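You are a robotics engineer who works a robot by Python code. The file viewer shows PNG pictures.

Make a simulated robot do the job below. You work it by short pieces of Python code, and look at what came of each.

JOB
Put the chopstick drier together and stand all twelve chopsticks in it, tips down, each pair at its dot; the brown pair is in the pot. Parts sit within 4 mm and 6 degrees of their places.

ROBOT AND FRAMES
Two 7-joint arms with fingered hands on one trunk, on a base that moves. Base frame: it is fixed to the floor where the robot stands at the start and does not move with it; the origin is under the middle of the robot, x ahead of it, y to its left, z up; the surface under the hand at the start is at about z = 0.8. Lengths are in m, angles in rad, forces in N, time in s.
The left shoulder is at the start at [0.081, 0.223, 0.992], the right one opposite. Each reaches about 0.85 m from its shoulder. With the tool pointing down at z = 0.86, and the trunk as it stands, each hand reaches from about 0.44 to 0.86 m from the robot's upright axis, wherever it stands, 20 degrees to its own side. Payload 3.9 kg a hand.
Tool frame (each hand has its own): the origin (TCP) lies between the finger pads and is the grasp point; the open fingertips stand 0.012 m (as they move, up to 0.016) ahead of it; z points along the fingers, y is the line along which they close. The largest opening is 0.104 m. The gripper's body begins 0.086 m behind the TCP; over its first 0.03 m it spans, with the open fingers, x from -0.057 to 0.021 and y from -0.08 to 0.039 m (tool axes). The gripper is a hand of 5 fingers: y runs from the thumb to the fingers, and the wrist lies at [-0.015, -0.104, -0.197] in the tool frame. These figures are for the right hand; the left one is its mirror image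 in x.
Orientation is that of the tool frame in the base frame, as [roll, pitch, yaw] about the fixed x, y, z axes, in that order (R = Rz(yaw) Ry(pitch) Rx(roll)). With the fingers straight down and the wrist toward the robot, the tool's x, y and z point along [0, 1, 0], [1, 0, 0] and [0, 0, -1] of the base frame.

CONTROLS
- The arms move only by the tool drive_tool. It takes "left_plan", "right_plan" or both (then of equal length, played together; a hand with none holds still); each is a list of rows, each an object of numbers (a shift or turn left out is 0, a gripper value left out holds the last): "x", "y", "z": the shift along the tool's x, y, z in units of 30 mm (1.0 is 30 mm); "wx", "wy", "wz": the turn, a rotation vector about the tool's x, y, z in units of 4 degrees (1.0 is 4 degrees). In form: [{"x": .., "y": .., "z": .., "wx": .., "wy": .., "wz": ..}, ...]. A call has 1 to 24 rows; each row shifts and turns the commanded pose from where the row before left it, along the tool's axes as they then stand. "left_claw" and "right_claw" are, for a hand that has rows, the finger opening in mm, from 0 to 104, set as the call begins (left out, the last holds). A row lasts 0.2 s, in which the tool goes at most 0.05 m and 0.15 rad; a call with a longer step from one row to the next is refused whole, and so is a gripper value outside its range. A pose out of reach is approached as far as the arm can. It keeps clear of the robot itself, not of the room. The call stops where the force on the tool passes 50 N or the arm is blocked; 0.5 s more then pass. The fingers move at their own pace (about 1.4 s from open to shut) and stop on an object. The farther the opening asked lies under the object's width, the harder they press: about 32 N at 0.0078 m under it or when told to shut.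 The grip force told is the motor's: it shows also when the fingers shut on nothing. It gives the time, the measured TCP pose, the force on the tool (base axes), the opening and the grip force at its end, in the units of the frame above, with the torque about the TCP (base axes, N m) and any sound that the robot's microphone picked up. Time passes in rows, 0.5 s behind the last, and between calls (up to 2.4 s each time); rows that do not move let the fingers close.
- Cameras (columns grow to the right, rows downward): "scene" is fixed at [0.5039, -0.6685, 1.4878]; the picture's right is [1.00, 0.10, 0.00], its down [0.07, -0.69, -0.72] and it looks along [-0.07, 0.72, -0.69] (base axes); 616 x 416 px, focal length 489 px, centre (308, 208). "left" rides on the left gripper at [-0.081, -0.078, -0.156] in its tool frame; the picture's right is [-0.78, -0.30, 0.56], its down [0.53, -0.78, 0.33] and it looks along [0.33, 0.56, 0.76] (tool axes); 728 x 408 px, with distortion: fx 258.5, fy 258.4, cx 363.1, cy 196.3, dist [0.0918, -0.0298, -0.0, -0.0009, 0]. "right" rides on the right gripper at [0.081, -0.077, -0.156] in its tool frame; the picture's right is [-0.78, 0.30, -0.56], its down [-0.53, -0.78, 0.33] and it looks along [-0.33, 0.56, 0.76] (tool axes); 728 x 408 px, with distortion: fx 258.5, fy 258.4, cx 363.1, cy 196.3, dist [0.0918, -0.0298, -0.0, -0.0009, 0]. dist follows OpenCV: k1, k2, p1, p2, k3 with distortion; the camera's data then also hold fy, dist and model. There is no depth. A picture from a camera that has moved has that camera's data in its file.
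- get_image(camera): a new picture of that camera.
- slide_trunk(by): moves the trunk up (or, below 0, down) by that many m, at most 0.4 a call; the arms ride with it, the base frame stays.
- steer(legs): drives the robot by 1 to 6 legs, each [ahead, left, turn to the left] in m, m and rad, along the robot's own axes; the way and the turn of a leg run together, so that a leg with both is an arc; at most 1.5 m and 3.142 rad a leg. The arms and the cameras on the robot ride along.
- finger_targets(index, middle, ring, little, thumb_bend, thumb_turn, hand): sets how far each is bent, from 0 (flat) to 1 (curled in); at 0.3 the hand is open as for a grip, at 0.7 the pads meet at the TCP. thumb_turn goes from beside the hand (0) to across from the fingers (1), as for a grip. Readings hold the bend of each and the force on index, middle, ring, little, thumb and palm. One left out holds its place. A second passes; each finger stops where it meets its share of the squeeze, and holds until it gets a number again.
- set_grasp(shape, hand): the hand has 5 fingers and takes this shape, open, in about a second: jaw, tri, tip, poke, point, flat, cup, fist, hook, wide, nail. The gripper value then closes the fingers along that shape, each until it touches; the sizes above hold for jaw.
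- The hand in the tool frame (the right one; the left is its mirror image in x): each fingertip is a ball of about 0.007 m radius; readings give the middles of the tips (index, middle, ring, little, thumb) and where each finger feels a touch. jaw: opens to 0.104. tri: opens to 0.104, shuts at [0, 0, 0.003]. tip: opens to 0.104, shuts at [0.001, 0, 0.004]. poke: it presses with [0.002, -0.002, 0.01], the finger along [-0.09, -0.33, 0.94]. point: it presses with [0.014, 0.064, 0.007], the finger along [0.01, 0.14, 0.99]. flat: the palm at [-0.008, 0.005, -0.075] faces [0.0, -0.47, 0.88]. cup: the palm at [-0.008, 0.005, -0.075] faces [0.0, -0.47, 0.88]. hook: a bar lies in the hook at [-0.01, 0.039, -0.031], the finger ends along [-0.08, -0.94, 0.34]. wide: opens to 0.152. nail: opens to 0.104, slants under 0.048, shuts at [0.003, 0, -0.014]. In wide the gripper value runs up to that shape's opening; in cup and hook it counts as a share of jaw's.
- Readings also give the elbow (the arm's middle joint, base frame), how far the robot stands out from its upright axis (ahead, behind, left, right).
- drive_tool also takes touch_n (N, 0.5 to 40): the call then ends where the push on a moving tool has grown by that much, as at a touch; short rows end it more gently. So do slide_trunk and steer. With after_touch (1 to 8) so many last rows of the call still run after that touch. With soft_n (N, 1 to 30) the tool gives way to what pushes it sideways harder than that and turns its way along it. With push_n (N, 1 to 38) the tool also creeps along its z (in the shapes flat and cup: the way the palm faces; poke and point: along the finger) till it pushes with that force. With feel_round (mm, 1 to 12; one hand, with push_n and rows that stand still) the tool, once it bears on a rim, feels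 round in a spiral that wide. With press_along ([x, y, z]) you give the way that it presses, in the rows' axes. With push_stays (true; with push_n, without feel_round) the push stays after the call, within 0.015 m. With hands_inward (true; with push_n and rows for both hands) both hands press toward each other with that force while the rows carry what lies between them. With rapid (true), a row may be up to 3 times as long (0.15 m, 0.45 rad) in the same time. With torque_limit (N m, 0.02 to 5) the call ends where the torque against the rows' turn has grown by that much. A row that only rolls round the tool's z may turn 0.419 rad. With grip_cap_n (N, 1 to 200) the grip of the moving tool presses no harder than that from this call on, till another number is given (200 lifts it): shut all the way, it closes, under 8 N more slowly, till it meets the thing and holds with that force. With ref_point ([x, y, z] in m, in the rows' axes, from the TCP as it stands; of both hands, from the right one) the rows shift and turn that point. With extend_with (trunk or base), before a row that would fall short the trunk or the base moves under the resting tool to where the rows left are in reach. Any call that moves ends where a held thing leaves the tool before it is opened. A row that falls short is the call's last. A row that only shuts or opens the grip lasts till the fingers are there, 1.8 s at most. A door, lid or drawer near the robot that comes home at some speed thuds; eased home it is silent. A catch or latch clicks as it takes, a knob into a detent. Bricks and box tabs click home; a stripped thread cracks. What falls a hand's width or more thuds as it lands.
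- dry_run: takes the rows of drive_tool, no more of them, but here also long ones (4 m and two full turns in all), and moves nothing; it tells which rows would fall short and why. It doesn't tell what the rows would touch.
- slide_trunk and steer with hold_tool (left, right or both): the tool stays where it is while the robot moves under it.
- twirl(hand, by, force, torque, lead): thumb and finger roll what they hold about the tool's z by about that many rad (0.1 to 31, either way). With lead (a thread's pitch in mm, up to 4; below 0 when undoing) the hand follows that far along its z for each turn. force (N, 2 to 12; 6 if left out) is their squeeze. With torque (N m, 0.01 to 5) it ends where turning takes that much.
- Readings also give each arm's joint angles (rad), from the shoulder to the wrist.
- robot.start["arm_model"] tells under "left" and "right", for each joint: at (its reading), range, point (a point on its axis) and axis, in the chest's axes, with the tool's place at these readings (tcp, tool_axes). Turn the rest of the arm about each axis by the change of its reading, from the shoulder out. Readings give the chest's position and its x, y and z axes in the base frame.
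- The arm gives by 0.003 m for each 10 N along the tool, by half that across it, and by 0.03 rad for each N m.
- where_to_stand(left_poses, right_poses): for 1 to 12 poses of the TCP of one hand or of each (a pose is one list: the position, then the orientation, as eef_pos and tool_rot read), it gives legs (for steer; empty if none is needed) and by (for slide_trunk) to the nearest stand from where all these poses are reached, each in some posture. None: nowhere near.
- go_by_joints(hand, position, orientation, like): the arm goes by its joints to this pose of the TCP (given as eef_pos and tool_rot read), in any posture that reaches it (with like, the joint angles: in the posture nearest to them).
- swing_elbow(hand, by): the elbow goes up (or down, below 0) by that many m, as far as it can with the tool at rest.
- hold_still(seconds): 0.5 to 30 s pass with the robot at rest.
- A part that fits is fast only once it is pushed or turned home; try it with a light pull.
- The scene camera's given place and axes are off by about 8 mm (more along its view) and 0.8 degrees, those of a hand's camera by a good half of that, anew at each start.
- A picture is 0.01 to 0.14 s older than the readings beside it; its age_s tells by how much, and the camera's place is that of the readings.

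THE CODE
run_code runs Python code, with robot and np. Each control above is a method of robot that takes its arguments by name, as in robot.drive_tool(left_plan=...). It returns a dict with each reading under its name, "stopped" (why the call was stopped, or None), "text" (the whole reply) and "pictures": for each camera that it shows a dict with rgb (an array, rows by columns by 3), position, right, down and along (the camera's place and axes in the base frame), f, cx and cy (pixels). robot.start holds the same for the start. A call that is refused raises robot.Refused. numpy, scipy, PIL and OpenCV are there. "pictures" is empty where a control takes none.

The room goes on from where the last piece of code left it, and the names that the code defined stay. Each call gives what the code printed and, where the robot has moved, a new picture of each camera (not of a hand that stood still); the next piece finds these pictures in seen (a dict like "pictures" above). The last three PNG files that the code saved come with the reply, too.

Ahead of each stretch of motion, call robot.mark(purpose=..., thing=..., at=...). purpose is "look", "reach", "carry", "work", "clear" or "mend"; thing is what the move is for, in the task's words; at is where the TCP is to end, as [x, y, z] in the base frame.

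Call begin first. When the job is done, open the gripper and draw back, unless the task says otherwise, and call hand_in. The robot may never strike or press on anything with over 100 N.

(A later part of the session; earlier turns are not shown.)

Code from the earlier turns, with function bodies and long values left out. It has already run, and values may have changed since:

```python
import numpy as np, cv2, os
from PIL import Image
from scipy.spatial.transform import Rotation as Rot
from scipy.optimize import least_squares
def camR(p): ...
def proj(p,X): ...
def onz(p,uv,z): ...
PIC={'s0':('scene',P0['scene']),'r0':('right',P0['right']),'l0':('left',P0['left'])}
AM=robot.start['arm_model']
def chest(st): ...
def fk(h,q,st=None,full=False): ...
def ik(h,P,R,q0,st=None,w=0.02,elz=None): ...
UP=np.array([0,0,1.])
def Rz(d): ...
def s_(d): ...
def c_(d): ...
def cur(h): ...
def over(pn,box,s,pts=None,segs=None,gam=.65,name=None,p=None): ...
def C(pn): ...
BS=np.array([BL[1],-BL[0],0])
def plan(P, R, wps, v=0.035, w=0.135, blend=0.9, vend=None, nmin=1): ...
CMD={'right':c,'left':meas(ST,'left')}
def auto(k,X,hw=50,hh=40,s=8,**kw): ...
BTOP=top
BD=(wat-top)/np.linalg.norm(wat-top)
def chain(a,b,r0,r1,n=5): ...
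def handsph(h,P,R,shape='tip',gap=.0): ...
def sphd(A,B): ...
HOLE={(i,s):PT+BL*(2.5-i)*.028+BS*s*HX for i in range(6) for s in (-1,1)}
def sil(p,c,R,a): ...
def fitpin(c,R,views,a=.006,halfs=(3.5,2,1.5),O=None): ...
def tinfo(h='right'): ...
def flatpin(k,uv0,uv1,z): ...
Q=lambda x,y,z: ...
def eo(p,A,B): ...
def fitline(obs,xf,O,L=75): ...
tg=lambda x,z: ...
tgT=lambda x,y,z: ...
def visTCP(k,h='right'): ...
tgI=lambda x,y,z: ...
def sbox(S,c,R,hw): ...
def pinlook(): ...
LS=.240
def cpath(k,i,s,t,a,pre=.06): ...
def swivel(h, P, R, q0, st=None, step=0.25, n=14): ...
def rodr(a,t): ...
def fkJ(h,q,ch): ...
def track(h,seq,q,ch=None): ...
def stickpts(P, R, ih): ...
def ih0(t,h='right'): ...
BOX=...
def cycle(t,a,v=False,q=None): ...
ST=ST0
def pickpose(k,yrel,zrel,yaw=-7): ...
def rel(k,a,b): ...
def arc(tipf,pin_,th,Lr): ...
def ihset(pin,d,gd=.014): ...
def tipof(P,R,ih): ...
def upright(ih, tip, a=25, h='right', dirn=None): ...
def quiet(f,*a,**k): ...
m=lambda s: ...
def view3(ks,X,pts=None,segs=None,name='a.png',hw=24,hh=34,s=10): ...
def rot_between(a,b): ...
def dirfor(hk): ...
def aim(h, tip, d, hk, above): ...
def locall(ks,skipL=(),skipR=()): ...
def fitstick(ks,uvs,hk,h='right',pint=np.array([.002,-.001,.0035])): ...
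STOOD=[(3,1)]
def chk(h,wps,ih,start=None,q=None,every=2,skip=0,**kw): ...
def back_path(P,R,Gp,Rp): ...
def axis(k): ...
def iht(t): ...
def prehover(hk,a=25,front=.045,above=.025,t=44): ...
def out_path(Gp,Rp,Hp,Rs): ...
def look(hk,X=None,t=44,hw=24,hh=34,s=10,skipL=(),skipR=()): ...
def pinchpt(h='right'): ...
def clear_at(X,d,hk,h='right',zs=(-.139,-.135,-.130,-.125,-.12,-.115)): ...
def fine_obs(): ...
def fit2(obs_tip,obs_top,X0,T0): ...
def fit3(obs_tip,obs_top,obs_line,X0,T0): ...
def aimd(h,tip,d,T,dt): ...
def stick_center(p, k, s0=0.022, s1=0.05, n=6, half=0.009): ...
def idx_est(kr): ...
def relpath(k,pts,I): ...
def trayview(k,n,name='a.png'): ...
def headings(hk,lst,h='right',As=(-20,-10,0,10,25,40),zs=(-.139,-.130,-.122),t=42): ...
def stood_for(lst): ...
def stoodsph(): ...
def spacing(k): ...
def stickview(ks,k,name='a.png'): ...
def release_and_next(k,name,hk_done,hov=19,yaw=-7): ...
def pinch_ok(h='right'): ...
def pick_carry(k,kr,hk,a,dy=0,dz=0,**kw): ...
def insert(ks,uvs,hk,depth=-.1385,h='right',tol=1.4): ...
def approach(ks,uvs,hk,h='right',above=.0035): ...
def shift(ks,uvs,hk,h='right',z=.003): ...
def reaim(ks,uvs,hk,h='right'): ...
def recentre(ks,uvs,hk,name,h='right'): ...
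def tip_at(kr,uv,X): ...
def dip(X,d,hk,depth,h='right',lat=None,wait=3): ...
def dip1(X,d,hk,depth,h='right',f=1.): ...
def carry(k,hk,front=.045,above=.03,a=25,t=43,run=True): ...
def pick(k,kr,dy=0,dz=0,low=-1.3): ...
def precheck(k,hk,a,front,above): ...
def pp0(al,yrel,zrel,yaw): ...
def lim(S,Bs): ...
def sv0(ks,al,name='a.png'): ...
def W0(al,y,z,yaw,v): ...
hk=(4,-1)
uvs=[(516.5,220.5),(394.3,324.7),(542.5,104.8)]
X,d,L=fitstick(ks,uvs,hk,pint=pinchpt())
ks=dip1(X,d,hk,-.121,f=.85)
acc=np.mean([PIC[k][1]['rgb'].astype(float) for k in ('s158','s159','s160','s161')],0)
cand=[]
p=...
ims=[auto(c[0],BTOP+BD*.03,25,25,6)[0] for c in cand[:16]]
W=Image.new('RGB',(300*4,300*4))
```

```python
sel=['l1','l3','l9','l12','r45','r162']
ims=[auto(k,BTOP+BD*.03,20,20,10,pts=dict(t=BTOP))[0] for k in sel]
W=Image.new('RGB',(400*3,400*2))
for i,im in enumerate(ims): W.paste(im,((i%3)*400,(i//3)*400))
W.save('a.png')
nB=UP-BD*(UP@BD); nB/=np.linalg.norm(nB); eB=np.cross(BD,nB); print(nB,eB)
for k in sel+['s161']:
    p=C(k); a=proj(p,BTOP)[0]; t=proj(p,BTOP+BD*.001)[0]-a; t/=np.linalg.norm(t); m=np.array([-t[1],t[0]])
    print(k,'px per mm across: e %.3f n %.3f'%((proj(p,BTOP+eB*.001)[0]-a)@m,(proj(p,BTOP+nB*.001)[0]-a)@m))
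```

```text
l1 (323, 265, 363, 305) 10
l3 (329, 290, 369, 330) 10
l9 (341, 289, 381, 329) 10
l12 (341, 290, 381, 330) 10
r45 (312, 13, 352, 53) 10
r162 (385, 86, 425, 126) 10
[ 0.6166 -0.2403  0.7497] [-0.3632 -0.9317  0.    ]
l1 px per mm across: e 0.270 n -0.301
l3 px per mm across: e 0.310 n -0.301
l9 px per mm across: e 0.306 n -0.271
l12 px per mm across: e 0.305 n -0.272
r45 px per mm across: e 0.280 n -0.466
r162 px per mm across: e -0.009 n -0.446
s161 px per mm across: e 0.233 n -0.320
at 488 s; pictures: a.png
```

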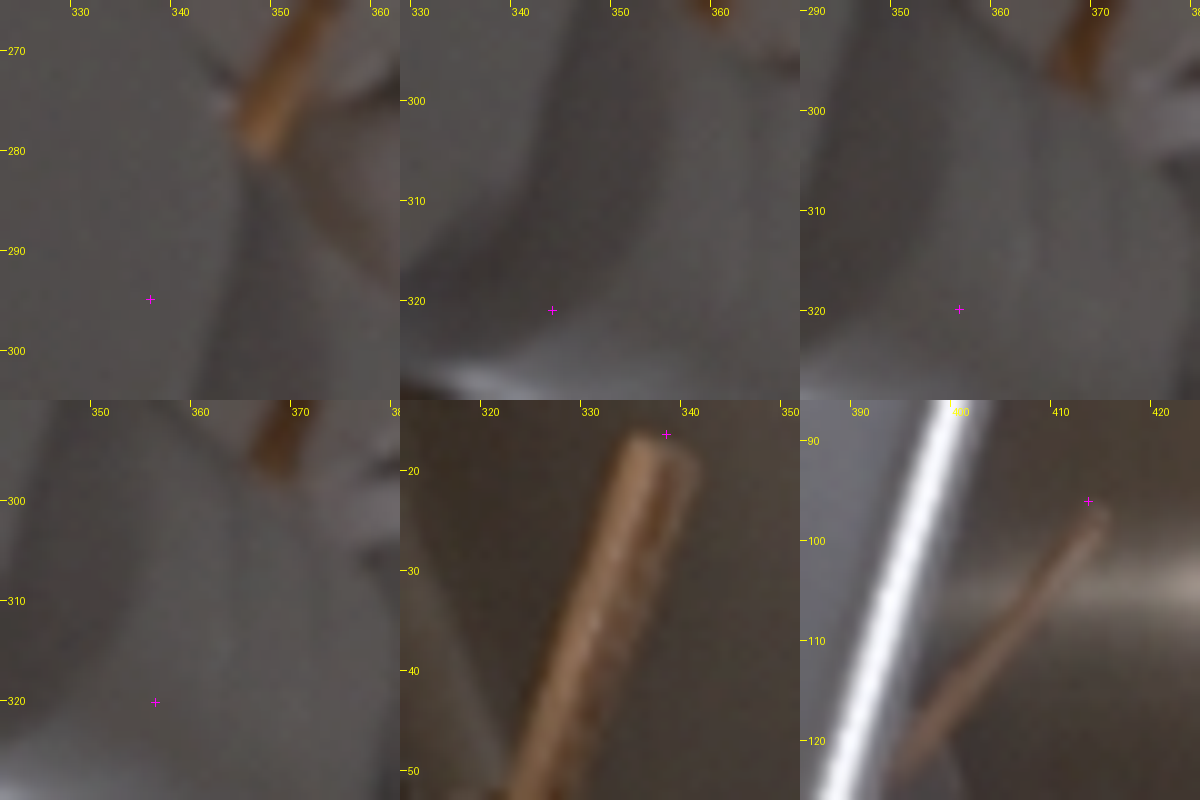

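```python
def RL(d,y,t):
    d=d/np.linalg.norm(d); y=y-d*(y@d); y=y/np.linalg.norm(y); e=np.cross(y,d); return np.c_[c_(t)*d+s_(t)*e,y,s_(t)*d-c_(t)*e]
PINL=np.array([-.002,-.001,.0035])
def ihl(t,gd=.013): return ihset(PINL,[c_(t),0,s_(t)],gd)
def gpose(top,d,t,phi,back=0,gd=.014,de=0):
    n=UP-d*(UP@d); n/=np.linalg.norm(n); y=Rot.from_rotvec(d*np.radians(phi)).apply(-n); R=RL(d,y,t)
    return top+d*gd-np.cross(y,d)*de-R@PINL-R[:,2]*back,R
qL=np.array(ST['left_joint angles']); lo,hi=np.array(AM['left']['range']).T
rng=np.random.default_rng(0)
def sols(h,P,R,n=14):
    out=[]
    for i in range(n):
        q0=np.array(ST[h+'_joint angles']) if i==0 else lo+(hi-lo)*rng.uniform(.1,.9,7)
        q,e,er,el,wr=ik(h,P,R,q0,w=.01)
        if e<.002 and er<.01: out.append((q,el))
    return out
T1=BTOP+eB*.006
for t in (42,55):
    for phi in (-50,-25,0,25,50):
        P,R=gpose(T1,BD,t,phi); S=sols('left',P,R)
        print('t',t,'phi',phi,'wrist',(P+R@[.015,-.104,-.197]).round(2),'cam',(P+R@[-.081,-.078,-.156]).round(2),len(S))
        for q,el in sorted(S,key=lambda s:np.linalg.norm(s[0]-qL))[:3]: print('     ',q.round(2),el.round(2))
```

```text
t 42 phi -50 wrist [0.59 0.39 0.99] cam [0.52 0.46 0.95] 11
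      [ 0.99  0.57 -1.3   0.63  1.35 -1.32 -2.35] [0.31 0.38 1.12]
      [ 0.81  0.46 -0.58  0.63  0.74 -1.5  -2.45] [0.3  0.36 1.07]
      [ 1.03 -0.02  1.42  0.63  1.92  1.37  0.14] [0.35 0.24 1.1 ]
t 42 phi -25 wrist [0.54 0.33 0.97] cam [0.5  0.42 0.95] 12
      [ 1.05  0.67 -1.66  1.03  1.1  -1.17 -2.08] [0.3  0.41 1.13]
      [ 0.6   0.5  -0.61  1.03  0.41 -1.47 -2.41] [0.25 0.37 1.03]
      [ 0.69 -0.2   0.87  1.03  2.23  1.28 -0.02] [0.29 0.17 1.02]
t 42 phi 0 wrist [0.49 0.29 0.92] cam [0.47 0.39 0.93] 12
      [ 1.11  0.65 -2.01  1.2   0.74 -1.12 -1.81] [0.31 0.41 1.14]
      [ 0.81  0.69 -1.44  1.2   0.46 -1.27 -2.05] [0.26 0.42 1.08]
      [ 0.79  0.68 -1.41  1.2   0.45 -1.28 -2.06] [0.26 0.42 1.08]
t 42 phi 25 wrist [0.43 0.28 0.86] cam [0.44 0.38 0.91] 13
      [ 1.02  0.61 -2.12  1.21  0.29 -1.22 -1.68] [0.3  0.4  1.11]
      [ 0.19 -0.14  0.41  1.21  2.08  0.67  0.08] [0.15 0.19 0.95]
      [ 0.31 -0.31  0.75  1.21  1.92  0.47 -0.09] [0.18 0.14 0.97]
t 42 phi 50 wrist [0.38 0.3  0.8 ] cam [0.41 0.38 0.87] 12
      [0.07 0.15 0.02 1.07 1.65 0.58 0.72] [0.11 0.27 0.95]
      [0.07 0.14 0.04 1.07 1.63 0.57 0.72] [0.11 0.27 0.95]
      [ 0.08  0.27 -0.18  1.06  1.82  0.7   0.75] [0.12 0.31 0.95]
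t 55 phi -50 wrist [0.56 0.43 0.99] cam [0.5  0.5  0.93] 14
      [ 0.91  0.72 -1.21  0.81  1.45 -1.22 -2.5 ] [0.28 0.42 1.11]
      [ 0.69  0.56 -0.5   0.81  0.89 -1.46 -2.61] [0.26 0.39 1.06]
      [ 0.64  0.33  0.1   0.81  0.33 -1.6  -2.81] [0.27 0.33 1.03]
t 55 phi -25 wrist [0.52 0.37 0.98] cam [0.49 0.46 0.94] 14
      [ 1.    0.8  -1.57  1.13  1.18 -1.04 -2.31] [0.28 0.44 1.14]
      [ 0.87  0.79 -1.33  1.13  1.06 -1.13 -2.36] [0.26 0.44 1.11]
      [ 1.13  0.79 -1.81  1.13  1.3  -0.95 -2.27] [0.29 0.44 1.16]
t 55 phi 0 wrist [0.47 0.32 0.94] cam [0.48 0.43 0.94] 13
      [ 1.12  0.78 -1.95  1.3   0.78 -0.96 -2.05] [0.29 0.44 1.15]
      [ 0.89  0.81 -1.56  1.3   0.65 -1.07 -2.2 ] [0.26 0.45 1.12]
      [ 0.84  0.81 -1.48  1.3   0.62 -1.09 -2.23] [0.25 0.45 1.11]
t 55 phi 25 wrist [0.42 0.31 0.9 ] cam [0.46 0.41 0.92] 13
      [ 1.28  0.59 -2.55  1.34  0.45 -0.95 -1.61] [0.33 0.4  1.17]
      [ 0.12  0.05  0.21  1.34  2.59  0.86 -0.24] [0.13 0.25 0.95]
      [ 0.62  0.8  -1.34  1.34  0.07 -1.11 -2.28] [0.22 0.44 1.07]
t 55 phi 50 wrist [0.38 0.33 0.84] cam [0.43 0.4  0.9 ] 12
      [ 0.02  0.14  0.14  1.25  2.23  0.48 -0.04] [0.1  0.27 0.94]
      [ 0.01  0.23 -0.    1.25  2.25  0.56  0.08] [0.1  0.3  0.95]
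      [ 0.08 -0.07  0.45  1.25  2.29  0.29 -0.44] [0.12 0.21 0.94]
at 488 s; pictures: none, as the robot has not moved
```

```python
shL=fk('left',qL,None,True)[2][1]; print(shL)
S1=STOOD+[(4,-1)]
for hk2,lst in (((2,1),S1),((2,-1),S1+[(2,1)])):
  for t in (42,50,58):
    for a in (-100,-85,-70,-55,-40,-25):
        out=[]
        for z in (.03,-.122):
            P,R=upright(ihl(t),HOLE[hk2]+UP*z,a,'left'); wr=P+R@[.015,-.104,-.197]; q,e,er,el,w_=ik('left',P,R,qL,w=.01)
            out.append('%.3f %s e%.3f'%(np.linalg.norm(wr-shL),q.round(2),e))
        print(hk2,t,a,' | '.join(out),'clr %.1f'%(sphd(handsph('left',P,R,gap=.017),stood_for(lst))*1e3))
```

```text
[0.0715 0.2237 1.2677]
(2, 1) 42 -100 0.617 [ 1.54 -0.04 -0.96  0.56  1.29 -0.88  0.77] e0.000 | 0.617 [ 1.29 -0.04 -0.95  0.56  1.25 -0.67  0.64] e0.000 clr -1.7
(2, 1) 42 -85 0.591 [ 1.43 -0.03 -0.86  0.85  0.75 -0.99  1.29] e0.000 | 0.591 [ 1.12 -0.07 -0.73  0.85  0.52 -0.8   1.21] e0.000 clr -5.7
(2, 1) 42 -70 0.581 [ 1.39 -0.09 -0.82  0.93  0.39 -1.15  1.63] e0.000 | 0.581 [ 1.06 -0.14 -0.7   0.93  0.1  -0.95  1.6 ] e0.000 clr -6.8
(2, 1) 42 -55 0.588 [ 1.44 -0.17 -0.93  0.88  0.24 -1.3   1.94] e0.000 | 0.588 [ 1.13 -0.18 -0.89  0.88 -0.04 -1.11  2.01] e0.000 clr -9.6
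(2, 1) 42 -40 0.611 [ 1.58 -0.29 -1.16  0.64  0.31 -1.39  2.23] e0.000 | 0.611 [ 1.29 -0.29 -1.19  0.64  0.09 -1.25  2.38] e0.000 clr -10.8
(2, 1) 42 -25 0.646 [ 1.71 -0.38 -1.57  0.48  0.68 -1.43  2.49] e0.012 | 0.646 [ 1.42 -0.38 -1.57  0.48  0.44 -1.33  2.65] e0.013 clr -3.6
(2, 1) 50 -100 0.625 [ 1.63 -0.12 -1.01  0.41  1.28 -0.94  0.7 ] e0.000 | 0.620 [ 1.35 -0.08 -1.02  0.51  1.17 -0.74  0.69] e0.000 clr 4.1
(2, 1) 50 -85 0.605 [ 1.55 -0.07 -1.    0.71  0.85 -1.03  1.24] e0.000 | 0.600 [ 1.23 -0.07 -0.89  0.77  0.59 -0.87  1.24] e0.000 clr 1.4
(2, 1) 50 -70 0.599 [ 1.53 -0.12 -0.99  0.77  0.57 -1.18  1.59] e0.000 | 0.594 [ 1.2  -0.13 -0.9   0.82  0.27 -1.03  1.62] e0.000 clr 0.0
(2, 1) 50 -55 0.609 [ 1.59 -0.22 -1.1   0.67  0.48 -1.3   1.88] e0.000 | 0.603 [ 1.28 -0.21 -1.06  0.73  0.19 -1.17  1.98] e0.000 clr -1.6
(2, 1) 50 -40 0.632 [ 1.75 -0.38 -1.56  0.38  0.85 -1.3   2.14] e0.003 | 0.627 [ 1.46 -0.38 -1.54  0.39  0.57 -1.19  2.3 ] e0.000 clr -3.8
(2, 1) 50 -25 0.666 [ 1.74 -0.38 -1.57  0.45  0.78 -1.45  2.37] e0.021 | 0.661 [ 1.46 -0.38 -1.57  0.45  0.57 -1.34  2.52] e0.019 clr 0.6
(2, 1) 58 -100 0.635 [ 1.73 -0.26 -1.05  0.13  1.29 -0.97  0.56] e0.002 | 0.626 [ 1.42 -0.15 -1.09  0.4   1.13 -0.8   0.68] e0.000 clr 11.6
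(2, 1) 58 -85 0.621 [ 1.66 -0.17 -1.12  0.49  0.97 -1.06  1.14] e0.000 | 0.611 [ 1.35 -0.12 -1.05  0.64  0.69 -0.92  1.23] e0.000 clr 8.7
(2, 1) 58 -70 0.620 [ 1.68 -0.22 -1.17  0.51  0.78 -1.18  1.48] e0.000 | 0.610 [ 1.35 -0.18 -1.09  0.65  0.47 -1.06  1.6 ] e0.000 clr 7.1
(2, 1) 58 -55 0.632 [ 1.77 -0.38 -1.51  0.26  1.   -1.2   1.72] e0.001 | 0.622 [ 1.43 -0.3  -1.28  0.47  0.5  -1.14  1.9 ] e0.000 clr 7.0
(2, 1) 58 -40 0.656 [ 1.77 -0.38 -1.57  0.35  0.93 -1.34  2.02] e0.014 | 0.646 [ 1.5  -0.38 -1.57  0.37  0.71 -1.22  2.17] e0.011 clr 4.5
(2, 1) 58 -25 0.688 [ 1.77 -0.38 -1.57  0.41  0.87 -1.47  2.26] e0.030 | 0.679 [ 1.49 -0.38 -1.57  0.42  0.68 -1.36  2.39] e0.027 clr 2.1
(2, -1) 42 -100 0.593 [ 1.46  0.04 -0.92  0.84  1.13 -0.94  0.96] e0.000 | 0.592 [ 1.18  0.03 -0.88  0.84  1.01 -0.75  0.85] e0.000 clr -10.3
(2, -1) 42 -85 0.568 [ 1.35 -0.01 -0.79  1.04  0.64 -1.1   1.36] e0.000 | 0.568 [ 1.02 -0.06 -0.66  1.04  0.4  -0.91  1.24] e0.000 clr -10.0
(2, -1) 42 -70 0.559 [ 1.31 -0.09 -0.77  1.1   0.31 -1.27  1.64] e0.000 | 0.559 [ 0.97 -0.14 -0.65  1.1   0.02 -1.04  1.58] e0.000 clr -6.4
(2, -1) 42 -55 0.567 [ 1.36 -0.17 -0.87  1.04  0.15 -1.42  1.93] e0.000 | 0.567 [ 1.04 -0.18 -0.84  1.04 -0.12 -1.21  1.98] e0.000 clr -3.0
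(2, -1) 42 -40 0.591 [ 1.49 -0.26 -1.05  0.85  0.18 -1.54  2.22] e0.000 | 0.591 [ 1.19 -0.25 -1.08  0.85 -0.05 -1.38  2.34] e0.000 clr 5.3
(2, -1) 42 -25 0.628 [ 1.72 -0.38 -1.57  0.56  0.69 -1.53  2.54] e0.006 | 0.628 [ 1.15 -0.38 -0.92  0.71  2.84  1.48 -0.69] e0.012 clr 2.2
(2, -1) 50 -100 0.601 [ 1.54 -0.01 -0.99  0.75  1.12 -1.02  0.93] e0.000 | 0.596 [ 1.24  0.   -0.95  0.8   0.94 -0.83  0.89] e0.000 clr -1.9
(2, -1) 50 -85 0.582 [ 1.47 -0.03 -0.92  0.93  0.73 -1.15  1.33] e0.000 | 0.576 [ 1.13 -0.05 -0.81  0.97  0.45 -0.99  1.29] e0.000 clr -3.3
(2, -1) 50 -70 0.577 [ 1.46 -0.1  -0.92  0.96  0.47 -1.31  1.63] e0.000 | 0.572 [ 1.11 -0.12 -0.83  1.01  0.17 -1.14  1.63] e0.000 clr 0.0
(2, -1) 50 -55 0.588 [ 1.51 -0.19 -1.01  0.87  0.36 -1.44  1.9 ] e0.000 | 0.582 [ 1.18 -0.18 -0.98  0.92  0.08 -1.29  1.97] e0.000 clr 1.2
(2, -1) 50 -40 0.612 [ 1.64 -0.32 -1.2   0.62  0.45 -1.51  2.15] e0.000 | 0.607 [ 1.32 -0.3  -1.2   0.68  0.2  -1.4   2.28] e0.000 clr 5.2
(2, -1) 50 -25 0.647 [ 1.76 -0.38 -1.57  0.52  0.8  -1.54  2.41] e0.013 | 0.642 [ 1.46 -0.38 -1.57  0.53  0.56 -1.44  2.56] e0.012 clr 2.1
(2, -1) 58 -100 0.612 [ 1.62 -0.08 -1.06  0.63  1.12 -1.08  0.87] e0.000 | 0.602 [ 1.31 -0.04 -1.02  0.75  0.91 -0.91  0.9 ] e0.000 clr 0.2
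(2, -1) 58 -85 0.599 [ 1.58 -0.08 -1.04  0.78  0.82 -1.19  1.27] e0.000 | 0.588 [ 1.25 -0.07 -0.96  0.87  0.53 -1.05  1.3 ] e0.000 clr 0.1
(2, -1) 58 -70 0.599 [ 1.59 -0.15 -1.07  0.78  0.64 -1.33  1.57] e0.000 | 0.588 [ 1.25 -0.14 -1.    0.87  0.33 -1.2   1.62] e0.000 clr 1.8
(2, -1) 58 -55 0.612 [ 1.66 -0.26 -1.18  0.63  0.61 -1.42  1.82] e0.000 | 0.602 [ 1.33 -0.23 -1.13  0.74  0.31 -1.32  1.93] e0.000 clr 4.7
(2, -1) 58 -40 0.636 [ 1.79 -0.38 -1.57  0.43  0.93 -1.43  2.07] e0.006 | 0.627 [ 1.5  -0.38 -1.56  0.45  0.69 -1.33  2.22] e0.002 clr 5.2
(2, -1) 58 -25 0.670 [ 1.78 -0.38 -1.57  0.48  0.89 -1.56  2.3 ] e0.022 | 0.661 [ 1.5  -0.38 -1.57  0.5   0.68 -1.46  2.44] e0.019 clr 2.1
at 488 s; pictures: none, as the robot has not moved
```

```python
def armsph(h,q):
    p,r,pts=fk(h,q,None,True); return np.array(chain(pts[1],pts[3],.07,.07,8)+chain(pts[3],pts[5],.06,.045,8))
def carryL(Gp,Rp,Hp,Rs,d):
    # lift out of the pot, swing upright while the wrist rolls round, come in front of the drier
    ih=(Rp.T@np.zeros(3),Rp.T@d); Rup=rot_between(d,-UP)@Rp
    v0,v1=Rup[:,1]*[1,1,0],Rs[:,1]*[1,1,0]; ang=np.degrees(np.arctan2(np.cross(v0,v1)[2],v0@v1)); ang=ang-360 if ang>0 else ang
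    rv=Rot.from_matrix(rot_between(d,-UP)).as_rotvec(); m=lambda s,u:Rz(ang*u)@Rot.from_rotvec(rv*s).as_matrix()@Rp
    W=[(Gp+np.array([-.008,.003,.03]),Rp,.012),(Gp+np.array([-.012,-.002,.13]),m(.15,0)),(np.array([.555,.36,1.02]),m(.55,.15)),(np.array([.58,.23,1.12]),m(.9,.42)),(np.array([.63,.06,1.195]),m(1,.72)),(Hp+np.array([-.012,.02,0]),m(1,.95)),(Hp,Rs)]
    return W,ang
T=56; G=gpose(T1,BD,T,0); hk2=(2,1)
Hp,Rs=upright(ihl(T),HOLE[hk2]-BS*.075+UP*.025,-80,'left')
WL,ang=carryL(*G,Hp,Rs,BD); print(ang)
qg=np.array([1.12,.78,-1.95,1.3,.78,-.96,-2.05]); qg=ik('left',*G,qg)[0]
seqL=plan(*G,WL+[upright(ihl(T),HOLE[hk2]+UP*.004,-80,'left'),upright(ihl(T),HOLE[hk2]-UP*.122,-80,'left')],.047,.146,.8); trL=track('left',seqL,qg)
for (Pi,Ri),(qi,e,el,wr) in list(zip(seqL,trL))[::2]: print(Pi.round(3),'tip',tipof(Pi,Ri,ihl(T)).round(3),qi.round(2),'el',el.round(2),'wr',wr.round(2),'e %.3f'%e)
SWEEP=np.vstack([np.r_[handsph('left',Pi,Ri),stickpts(Pi,Ri,ihl(T)),armsph('left',qi)] for (Pi,Ri),(qi,e,el,wr) in list(zip(seqL,trL))[8:]])
print(len(seqL),SWEEP.shape)
```

```text
-137.331778281292
[0.561 0.425 0.769] tip [0.722 0.366 0.618] [ 1.13  0.8  -1.95  1.32  0.79 -0.95 -2.06] el [0.29 0.45 1.16] wr [0.47 0.33 0.95] e 0.000
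[0.555 0.427 0.792] tip [0.716 0.368 0.641] [ 1.17  0.86 -1.95  1.42  0.79 -1.   -2.07] el [0.28 0.46 1.17] wr [0.47 0.33 0.97] e 0.000
[0.551 0.423 0.868] tip [0.699 0.369 0.701] [ 1.34  0.94 -1.94  1.59  0.93 -1.22 -2.19] el [0.27 0.48 1.21] wr [0.48 0.32 1.05] e 0.000
[0.552 0.397 0.946] tip [0.665 0.34  0.755] [ 1.51  0.92 -1.93  1.7   1.06 -1.48 -2.41] el [0.28 0.47 1.25] wr [0.49 0.29 1.13] e 0.000
[0.556 0.359 1.016] tip [0.625 0.304 0.805] [ 1.66  0.84 -1.92  1.75  1.17 -1.69 -2.64] el [0.3  0.46 1.28] wr [0.5  0.24 1.2 ] e 0.000
[0.565 0.309 1.059] tip [0.606 0.263 0.839] [ 1.75  0.74 -1.92  1.8   1.18 -1.79 -2.81] el [0.32 0.43 1.31] wr [0.49 0.19 1.23] e 0.000
[0.575 0.257 1.099] tip [0.593 0.227 0.873] [ 1.94  0.58 -2.06  1.82  1.26 -1.74 -2.98] el [0.34 0.39 1.36] wr [0.48 0.14 1.27] e 0.000
[0.59  0.197 1.134] tip [0.595 0.181 0.906] [ 2.33  0.2  -2.51  1.91  1.52 -1.28 -2.98] el [0.32 0.28 1.48] wr [0.45 0.09 1.27] e 0.025
[0.609 0.131 1.164] tip [0.612 0.121 0.935] [ 2.39  0.06 -2.51  1.99  1.43 -1.13 -2.98] el [0.31 0.23 1.5 ] wr [0.41 0.06 1.27] e 0.056
[0.63  0.063 1.192] tip [0.632 0.059 0.963] [ 2.46 -0.07 -2.51  2.04  1.31 -0.97 -2.98] el [0.29 0.19 1.51] wr [0.38 0.03 1.27] e 0.089
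[ 0.656 -0.01   1.207] tip [ 0.658 -0.013  0.978] [ 2.54 -0.22 -2.51  2.01  1.2  -0.76 -2.98] el [0.27 0.16 1.52] wr [0.37 0.01 1.27] e 0.121
[ 0.685 -0.081  1.218] tip [ 0.686 -0.085  0.989] [ 2.61 -0.35 -2.51  1.91  1.09 -0.51 -2.98] el [0.27 0.15 1.52] wr [0.38 0.   1.28] e 0.153
[ 0.746 -0.093  1.203] tip [ 0.746 -0.097  0.974] [ 2.49 -0.31 -2.51  1.83  0.91 -0.51 -2.98] el [0.29 0.16 1.5 ] wr [0.4  0.   1.27] e 0.207
[ 0.77  -0.088  1.13 ] tip [ 0.77  -0.092  0.901] [ 2.31 -0.28 -2.51  1.77  0.8  -0.61 -2.98] el [0.33 0.17 1.47] wr [0.41 0.01 1.23] e 0.219
[ 0.77  -0.088  1.072] tip [ 0.77  -0.092  0.843] [ 2.18 -0.27 -2.51  1.73  0.74 -0.67 -2.98] el [0.35 0.17 1.44] wr [0.42 0.01 1.19] e 0.214
29 (1596, 4)
at 488 s; pictures: none, as the robot has not moved
```

```python
b0=np.array([.73,.545,0]); s0=np.array([.66,.39,0]); rr=np.linalg.norm(b0-s0)/2; u=(s0-b0)/(2*rr)
zc=1.10
arc=[(b0+s0)/2-u*rr*np.cos(a)+UP*(zc+rr*np.sin(a)) for a in np.linspace(0,np.pi,14)]
TAP=np.array(chain(b0+UP*.8,b0+UP*.9,.03,.03,5)+chain(b0+UP*.9,b0+UP*zc,.014,.014,10)+[np.r_[a,.014] for a in arc]+chain(s0+UP*zc,s0+UP*1.0,.02,.022,6))
pc=np.array([.675,.39,.72]); rim=[pc+.075*np.array([np.cos(a),np.sin(a),0]) for a in np.linspace(0,2*np.pi,41)]
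sg=[(TAP[i,:3],TAP[i+1,:3]) for i in range(len(TAP)-1)]+list(zip(rim[:-1],rim[1:]))
a=over('r170',(420,60,728,200),3,segs=sg); b=over('s161',(340,0,500,190),4,segs=sg); c=over('r45',(200,0,560,200),2,segs=sg)
W=Image.new('RGB',(1600,830)); W.paste(a,(0,0)); W.paste(c,(0,425)); W.paste(b,(930,0)); W.save('a.png')
```

```text
at 488 s; pictures: a.png
```

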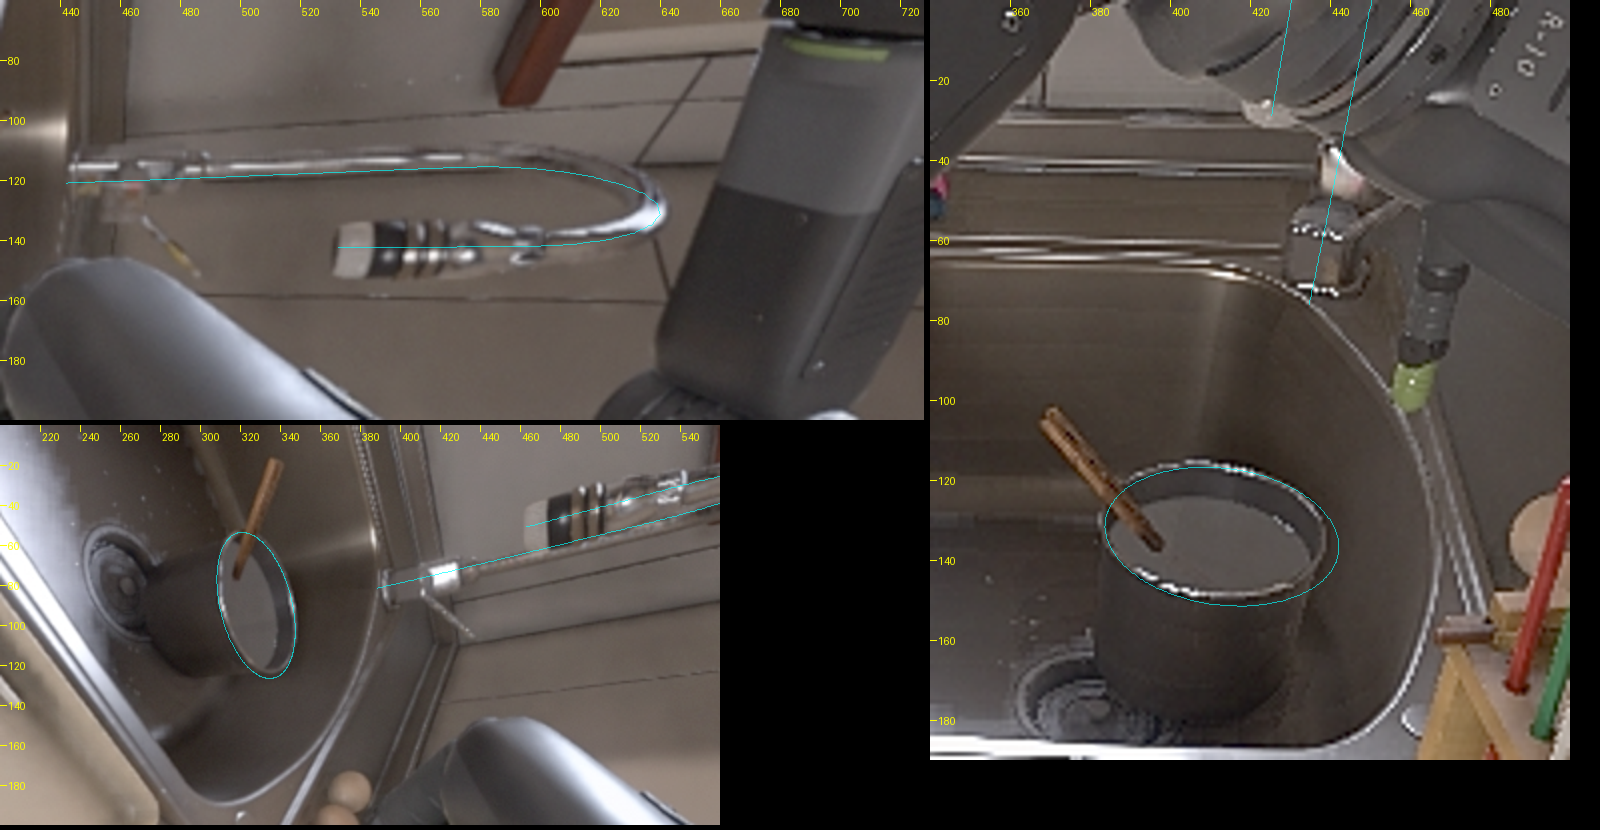

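```python
pc=np.array([.671,.392,.72]); POT=np.array([np.r_[pc+.071*np.array([np.cos(a),np.sin(a),0])-UP*z,.002] for a in np.linspace(0,2*np.pi,120) for z in (0,.015,.03,.05,.07,.09)])
from matplotlib.path import Path as _P
SINK=np.array([[.44,.10],[.47,.082],[.72,.10],[.765,.19],[.764,.38],[.70,.56],[.58,.585],[.44,.575],[.41,.53]])
def polyd(X):
    D=[]
    for a,b in zip(SINK,np.roll(SINK,-1,0)):
        t=np.clip((X-a)@(b-a)/((b-a)@(b-a)),0,1); D.append(np.linalg.norm(X-a-t[:,None]*(b-a),axis=1))
    return np.min(D,0)*_P(SINK).contains_points(X)
def counter(S):
    dxy=np.where(S[:,0]<.30,.30-S[:,0],polyd(S[:,:2])); dz=np.maximum(S[:,2]-.808,0); return float((np.hypot(dxy,dz)-S[:,3]).min())
def chkL(wps,ih,start=None,q=None,every=3,other=None,skip=0,**kw):
    P,R=start or CMD['left']; seq=plan(P,R,wps,**kw); q=np.array(ST['left_joint angles']) if q is None else q; tr=track('left',seq,q); mn={}; SS=stoodsph(); qq=q; mx=me=0
    So=other if other is not None else np.r_[handsph('right',*cur('right'),gap=.015),armsph('right',np.array(ST['right_joint angles']))]
    for i,((Pi,Ri),(qi,e,el,wr)) in enumerate(zip(seq,tr)):
        S=np.r_[handsph('left',Pi,Ri,gap=.015 if ih is None else .002),armsph('left',qi)]; mx=max(mx,np.abs(qi-qq).max()); qq=qi; me=max(me,e)
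        c=dict(tap=sphd(S,TAP),pot=sphd(S,POT),counter=counter(S),tray=sbox(S,*BOX['tray']),drier=min(sbox(S,*BOX[b]) for b in('drier','tenL','tenR')),other=sphd(S,So))
        if i>=skip: c['stood']=sphd(S,SS)
        if ih is not None:
            K=stickpts(Pi,Ri,ih); s=np.linspace(0,1,60)[:,None]; K=K[0]*(1-s)+K[-1]*s
            c.update(s_tap=sphd(K,TAP),s_counter=counter(K),s_tray=sbox(K,*BOX['tray']),s_drier=min(sbox(K,*BOX[b]) for b in('drier','tenL','tenR')),s_stood=sphd(K,SS),s_other=sphd(K,So))
            if i>=3: c['s_pot']=sphd(K,POT)
        for k,v in c.items(): mn[k]=min(mn.get(k,9),float(v))
        if i%every==0 or i==len(seq)-1: print(i,Pi.round(3),'tip',None if ih is None else tipof(Pi,Ri,ih).round(3),qi.round(2),'el',el.round(2),'e %.3f'%e)
    print('rows',len(seq),'maxstep %.2f err %.3f'%(mx,me),{k:round(v,3) for k,v in mn.items()}); return seq,tr
def carryL(Gp,Rp,Hp,Rs,qg):
    A=(Gp+np.array([-.010,.004,.028]),Rp,.012); B=(Gp+np.array([-.045,.005,.135]),Rp)
    qa=track('left',[A[:2],B],qg)[-1][0]; qb=ik('left',Hp,Rs,np.array([1.6,-.05,-1.05,1.05,.7,-1.3,1.4]))[0]
    W=[A,B]
    for s,P in ((.2,(.50,.38,.99)),(.4,(.50,.29,1.06)),(.6,(.53,.18,1.12)),(.8,(.59,.04,1.185))):
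        W.append((np.array(P),fk('left',qa*(1-s)+qb*s)[1]))
    return W+[(Hp,Rs)]
STOOD.append((4,-1))
WL=carryL(*G,Hp,Rs,qg)
seqL,trL=chkL(WL,ihl(T),start=G,q=qg,every=2,other=np.array([[0,-2,0,.01]]),v=.047,w=.146,blend=.8)
STOOD.pop()
```

```text
Traceback (most recent call last):
  File "code293", line 2, in <module>
    from matplotlib.path import Path as _P
ModuleNotFoundError: No module named 'matplotlib'
at 488 s; pictures: none, as the robot has not moved
```

```python
import cv2
SINK=np.array([[.44,.10],[.47,.082],[.72,.10],[.765,.19],[.764,.38],[.70,.56],[.58,.585],[.44,.575],[.41,.53]])
def polyd(X):
    D=[]; ins=np.ones(len(X),bool)
    for a,b in zip(SINK,np.roll(SINK,-1,0)):
        t=np.clip((X-a)@(b-a)/((b-a)@(b-a)),0,1); D.append(np.linalg.norm(X-a-t[:,None]*(b-a),axis=1)); ins&=((b-a)[0]*(X-a)[:,1]-(b-a)[1]*(X-a)[:,0])>0
    return np.min(D,0)*ins
def counter(S):
    dxy=np.where(S[:,0]<.30,.30-S[:,0],polyd(S[:,:2])); dz=np.maximum(S[:,2]-.808,0); return float((np.hypot(dxy,dz)-S[:,3]).min())
def chkL(wps,ih,start=None,q=None,every=3,other=None,skip=0,**kw):
    P,R=start or CMD['left']; seq=plan(P,R,wps,**kw); q=np.array(ST['left_joint angles']) if q is None else q; tr=track('left',seq,q); mn={}; SS=stoodsph(); qq=q; mx=me=0
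    So=other if other is not None else np.r_[handsph('right',*cur('right'),gap=.015),armsph('right',np.array(ST['right_joint angles']))]
    for i,((Pi,Ri),(qi,e,el,wr)) in enumerate(zip(seq,tr)):
        S=np.r_[handsph('left',Pi,Ri,gap=.015 if ih is None else .002),armsph('left',qi)]; mx=max(mx,np.abs(qi-qq).max()); qq=qi; me=max(me,e)
        c=dict(tap=sphd(S,TAP),pot=sphd(S,POT),counter=counter(S),tray=sbox(S,*BOX['tray']),drier=min(sbox(S,*BOX[b]) for b in('drier','tenL','tenR')),other=sphd(S,So))
        if i>=skip: c['stood']=sphd(S,SS)
        if ih is not None:
            K=stickpts(Pi,Ri,ih); s=np.linspace(0,1,60)[:,None]; K=K[0]*(1-s)+K[-1]*s
            c.update(s_tap=sphd(K,TAP),s_counter=counter(K),s_tray=sbox(K,*BOX['tray']),s_drier=min(sbox(K,*BOX[b]) for b in('drier','tenL','tenR')),s_stood=sphd(K,SS),s_other=sphd(K,So))
            if i>=3: c['s_pot']=sphd(K,POT)
        for k,v in c.items(): mn[k]=min(mn.get(k,9),float(v))
        if i%every==0 or i==len(seq)-1: print(i,Pi.round(3),'tip',None if ih is None else tipof(Pi,Ri,ih).round(3),qi.round(2),'el',el.round(2),'e %.3f'%e)
    print('rows',len(seq),'maxstep %.2f err %.3f'%(mx,me),{k:round(v,3) for k,v in mn.items()}); return seq,tr
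def carryL(Gp,Rp,Hp,Rs,qg):
    A=(Gp+np.array([-.010,.004,.028]),Rp,.012); B=(Gp+np.array([-.045,.005,.135]),Rp)
    qa=track('left',[A[:2],B],qg)[-1][0]; qb=ik('left',Hp,Rs,np.array([1.6,-.05,-1.05,1.05,.7,-1.3,1.4]))[0]
    W=[A,B]
    for s,P in ((.2,(.50,.38,.99)),(.4,(.50,.29,1.06)),(.6,(.53,.18,1.12)),(.8,(.59,.04,1.185))):
        W.append((np.array(P),fk('left',qa*(1-s)+qb*s)[1]))
    return W+[(Hp,Rs)]
if (4,-1) not in STOOD: STOOD.append((4,-1))
WL=carryL(*G,Hp,Rs,qg)
seqL,trL=chkL(WL,ihl(T),start=G,q=qg,every=2,other=np.array([[0,-2,0,.01]]),v=.047,w=.146,blend=.8)
print(STOOD)
```

```text
0 [0.56  0.425 0.768] tip [0.722 0.366 0.618] [ 1.13  0.8  -1.95  1.32  0.79 -0.95 -2.06] el [0.29 0.45 1.16] e 0.000
2 [0.552 0.428 0.792] tip [0.714 0.369 0.641] [ 1.17  0.87 -1.95  1.43  0.78 -1.   -2.06] el [0.28 0.46 1.17] e 0.000
4 [0.528 0.429 0.866] tip [0.69  0.37  0.716] [ 1.31  1.04 -1.94  1.72  0.8  -1.16 -2.07] el [0.25 0.5  1.21] e 0.000
6 [0.513 0.418 0.92 ] tip [0.696 0.372 0.79 ] [ 1.37  1.13 -1.89  1.9   0.8  -1.25 -1.91] el [0.22 0.51 1.23] e 0.000
8 [0.507 0.4   0.953] tip [0.715 0.382 0.859] [ 1.38  1.16 -1.82  2.02  0.76 -1.31 -1.6 ] el [0.22 0.52 1.23] e 0.000
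10 [0.501 0.382 0.985] tip [0.721 0.399 0.926] [ 1.38  1.16 -1.75  2.12  0.73 -1.38 -1.29] el [0.22 0.52 1.24] e 0.000
12 [0.5   0.352 1.011] tip [0.72  0.405 0.976] [ 1.39  1.12 -1.67  2.17  0.74 -1.44 -1.  ] el [0.23 0.51 1.24] e 0.000
14 [0.5   0.321 1.036] tip [0.71  0.41  1.016] [ 1.39  1.06 -1.59  2.21  0.75 -1.5  -0.7 ] el [0.25 0.5  1.24] e 0.000
16 [0.501 0.288 1.061] tip [0.692 0.413 1.046] [ 1.4   0.98 -1.51  2.24  0.76 -1.58 -0.41] el [0.27 0.49 1.23] e 0.000
18 [0.511 0.25  1.082] tip [0.679 0.403 1.053] [ 1.41  0.89 -1.42  2.2   0.79 -1.62 -0.15] el [0.29 0.47 1.23] e 0.000
20 [0.521 0.212 1.103] tip [0.664 0.383 1.052] [ 1.41  0.8  -1.33  2.16  0.8  -1.66  0.11] el [0.31 0.45 1.23] e 0.000
22 [0.534 0.172 1.124] tip [0.65  0.352 1.044] [ 1.41  0.7  -1.25  2.1   0.79 -1.7   0.35] el [0.33 0.42 1.23] e 0.000
24 [0.554 0.124 1.146] tip [0.644 0.298 1.027] [ 1.41  0.57 -1.17  1.99  0.79 -1.71  0.57] el [0.35 0.39 1.23] e 0.000
26 [0.575 0.076 1.169] tip [0.641 0.23  1.013] [ 1.41  0.45 -1.11  1.87  0.75 -1.71  0.79] el [0.37 0.35 1.23] e 0.000
28 [0.6   0.027 1.188] tip [0.645 0.15  1.   ] [ 1.4   0.32 -1.05  1.73  0.69 -1.69  1.  ] el [0.39 0.31 1.22] e 0.000
30 [ 0.636 -0.023  1.2  ] tip [0.659 0.058 0.987] [ 1.4   0.18 -0.99  1.52  0.64 -1.61  1.17] el [0.39 0.27 1.22] e 0.000
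32 [ 0.673 -0.072  1.212] tip [ 0.68  -0.042  0.985] [ 1.4   0.03 -0.93  1.29  0.58 -1.51  1.35] el [0.4  0.22 1.22] e 0.000
34 [ 0.696 -0.103  1.219] tip [ 0.697 -0.107  0.99 ] [ 1.42 -0.06 -0.89  1.13  0.55 -1.42  1.47] el [0.4  0.19 1.23] e 0.000
rows 35 maxstep 0.16 err 0.000 {'tap': 0.123, 'pot': 0.053, 'counter': 0.029, 'tray': 0.26, 'drier': 0.211, 'other': 2.334, 'stood': 0.146, 's_tap': -0.023, 's_counter': 0.04, 's_tray': 0.153, 's_drier': 0.027, 's_stood': 0.041, 's_other': 2.235, 's_pot': 0.028}
[(3, 1), (5, 1), (1, 1), (4, 1), (0, 1), (3, -1), (5, -1), (0, -1), (1, -1), (4, -1)]
at 488 s; pictures: none, as the robot has not moved
```

```python
import time
from scipy.interpolate import CubicSpline
HS_L=handsph('left',np.zeros(3),np.eye(3),gap=.01)[::2]
def fkfast(h,Q):
    m=AM[h]; cp,cR=chest(ST); n=len(Q); R=np.tile(np.eye(3),(n,1,1)); t=np.zeros((n,3)); pts=[]
    for i in range(7):
        a=np.array(m['axis'][i]); a=a/np.linalg.norm(a); p=np.array(m['point'][i]); pts.append(cp+(R@p+t)@cR.T)
        Ri=Rot.from_rotvec(np.outer(Q[:,i]-m['at'][i],a)).as_matrix(); t=t+np.einsum('nij,nj->ni',R,p-Ri@p); R=R@Ri
    return cp+(R@np.array(m['tcp'])+t)@cR.T,cR@R@np.array(m['tool_axes']).T,pts
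def cl_sph(X,r,B): # X (n,m,3)
    return (np.linalg.norm(X[:,:,None]-B[None,None,:,:3],axis=3)-r[None,:,None]-B[None,None,:,3]).min((1,2))
def cl_box(X,r,b):
    c,R,hw=b; d=np.abs((X-c)@R)-hw; return (np.linalg.norm(np.maximum(d,0),axis=2)+np.minimum(d.max(2),0)-r).min(1)
def cl_cnt(X,r):
    n,m,_=X.shape; Y=X.reshape(-1,3); dxy=np.where(Y[:,0]<.30,.30-Y[:,0],polyd(Y[:,:2])); dz=Y[:,2]-.808
    return (np.where(dxy>0,np.hypot(dxy,np.maximum(dz,0)),dz).reshape(n,m)-r).min(1)
BIG=(np.r_[BOX['drier'][0][:2],.935],BOX['drier'][1],np.array([.028,.116,.132]))
def optpath(qa,qb,ih,nv=3,N=22,down=.5,init=None):
    ts=np.linspace(0,1,N); kn=np.linspace(0,1,nv+2); sK=np.linspace(0,LS,9)
    def ev(x):
        Q=CubicSpline(kn,np.vstack([qa,x.reshape(nv,7),qb]),bc_type='natural')(ts); P,R,pts=fkfast('left',Q); return Q,P,R,pts
    def f(x):
        Q,P,R,pts=ev(x); X=P[:,None]+np.einsum('nij,mj->nmi',R,HS_L[:,:3]); r=HS_L[:,3]; e=[]
        if ih is not None:
            K=P[:,None]+np.einsum('nij,mj->nmi',R,ih[0]+sK[:,None]*ih[1]); X=np.concatenate([X,K],1); r=np.r_[r,np.full(9,.004)]
            e+=[np.maximum((R@ih[1])[:,2]+down,0)*3,np.diff(K[:,-1],axis=0).ravel()*2]
        pen=lambda c,m:np.maximum(m-c,0)*40
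        e+=[pen(cl_sph(X,r,TAP[::2]),.06),pen(cl_sph(X,r,POT[::30]),.03),pen(cl_cnt(X,r),.03),pen(cl_box(X,r,BOX['tray']),.04),pen(cl_box(X,r,BIG),.035),pen(cl_box(X,r,BOX['tenL']),.03)]
        e+=[np.diff(Q,axis=0).ravel()*.5,np.diff(P,axis=0).ravel()*4,Rot.from_matrix(np.einsum('nji,njk->nik',R[:-1],R[1:])).as_rotvec().ravel()*1.]
        e+=[np.maximum(lo+.2-Q,0).ravel()*5,np.maximum(Q-hi+.22,0).ravel()*5]
        return np.concatenate(e)
    x0=np.array([qa*(1-s)+qb*s for s in kn[1:-1]]).ravel() if init is None else init
    r=least_squares(f,x0,max_nfev=40); Q,P,R,pts=ev(r.x); print('cost',round(r.cost,3)); return [(P[i],R[i]) for i in range(2,N-1,2)],r.x
def carryL(Gp,Rp,Hp,Rs,qg,t):
    A=(Gp+np.array([-.010,.004,.028]),Rp,.012); B=(Gp+np.array([-.04,.005,.125]),Rp)
    qa=track('left',[A[:2],B],qg)[-1][0]; qb=ik('left',Hp,Rs,np.array([1.45,-.05,-.9,1.1,.6,-1.4,1.45]))[0]
    W,x=optpath(qa,qb,ihl(t)); return [A,B]+W+[(Hp,Rs)]
t0=time.time(); WL=carryL(*G,Hp,Rs,qg,T); print(time.time()-t0)
seqL,trL=chkL(WL,ihl(T),start=G,q=qg,every=2,other=np.array([[0,-2,0,.01]]),v=.047,w=.146,blend=.8)
```

```text
cost 0.687
3.2943344116210938
0 [0.56  0.425 0.769] tip [0.722 0.366 0.618] [ 1.13  0.8  -1.95  1.32  0.79 -0.95 -2.06] el [0.29 0.45 1.16] e 0.000
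2 [0.552 0.428 0.792] tip [0.714 0.369 0.642] [ 1.17  0.87 -1.95  1.43  0.78 -1.   -2.06] el [0.28 0.46 1.17] e 0.000
4 [0.529 0.428 0.867] tip [0.691 0.37  0.716] [ 1.31  1.03 -1.94  1.71  0.81 -1.16 -2.07] el [0.25 0.5  1.21] e 0.000
6 [0.529 0.398 0.901] tip [0.705 0.355 0.761] [ 1.35  1.02 -1.86  1.78  0.93 -1.26 -1.91] el [0.25 0.49 1.22] e 0.000
8 [0.535 0.354 0.917] tip [0.724 0.338 0.788] [ 1.36  0.93 -1.77  1.76  1.05 -1.32 -1.67] el [0.28 0.48 1.22] e 0.000
10 [0.54  0.306 0.936] tip [0.731 0.32  0.811] [ 1.37  0.85 -1.68  1.73  1.17 -1.37 -1.41] el [0.3  0.46 1.22] e 0.000
12 [0.547 0.259 0.957] tip [0.733 0.303 0.832] [ 1.38  0.77 -1.6   1.68  1.26 -1.39 -1.15] el [0.32 0.44 1.22] e 0.000
14 [0.558 0.213 0.981] tip [0.733 0.286 0.851] [ 1.39  0.69 -1.52  1.62  1.32 -1.39 -0.9 ] el [0.33 0.42 1.22] e 0.000
16 [0.572 0.17  1.005] tip [0.727 0.265 0.867] [ 1.4   0.61 -1.45  1.56  1.35 -1.37 -0.64] el [0.35 0.4  1.22] e 0.000
18 [0.585 0.127 1.031] tip [0.716 0.238 0.88 ] [ 1.42  0.55 -1.39  1.51  1.35 -1.34 -0.37] el [0.36 0.38 1.23] e 0.000
20 [0.599 0.086 1.059] tip [0.701 0.202 0.891] [ 1.44  0.48 -1.34  1.46  1.34 -1.31 -0.09] el [0.37 0.36 1.23] e 0.000
22 [0.613 0.046 1.088] tip [0.685 0.159 0.902] [ 1.46  0.41 -1.3   1.41  1.29 -1.28  0.2 ] el [0.38 0.34 1.24] e 0.000
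24 [0.628 0.008 1.116] tip [0.671 0.109 0.915] [ 1.48  0.35 -1.27  1.37  1.23 -1.26  0.5 ] el [0.39 0.32 1.25] e 0.000
26 [ 0.646 -0.026  1.144] tip [0.664 0.054 0.93 ] [ 1.51  0.27 -1.24  1.31  1.14 -1.25  0.81] el [0.39 0.29 1.25] e 0.000
28 [ 0.665 -0.057  1.171] tip [ 0.667 -0.006  0.948] [ 1.54  0.19 -1.23  1.25  1.03 -1.26  1.13] el [0.4  0.27 1.26] e 0.000
30 [ 0.685 -0.086  1.2  ] tip [ 0.682 -0.067  0.972] [ 1.57  0.1  -1.22  1.18  0.91 -1.28  1.44] el [0.4  0.24 1.27] e 0.000
32 [ 0.696 -0.103  1.219] tip [ 0.697 -0.107  0.99 ] [ 1.59  0.03 -1.21  1.13  0.82 -1.29  1.63] el [0.4  0.22 1.28] e 0.000
rows 33 maxstep 0.16 err 0.000 {'tap': 0.106, 'pot': 0.053, 'counter': 0.029, 'tray': 0.188, 'drier': 0.13, 'other': 2.334, 'stood': 0.098, 's_tap': 0.116, 's_counter': 0.031, 's_tray': 0.095, 's_drier': 0.03, 's_stood': 0.042, 's_other': 2.235, 's_pot': 0.028}
at 488 s; pictures: none, as the robot has not moved
```

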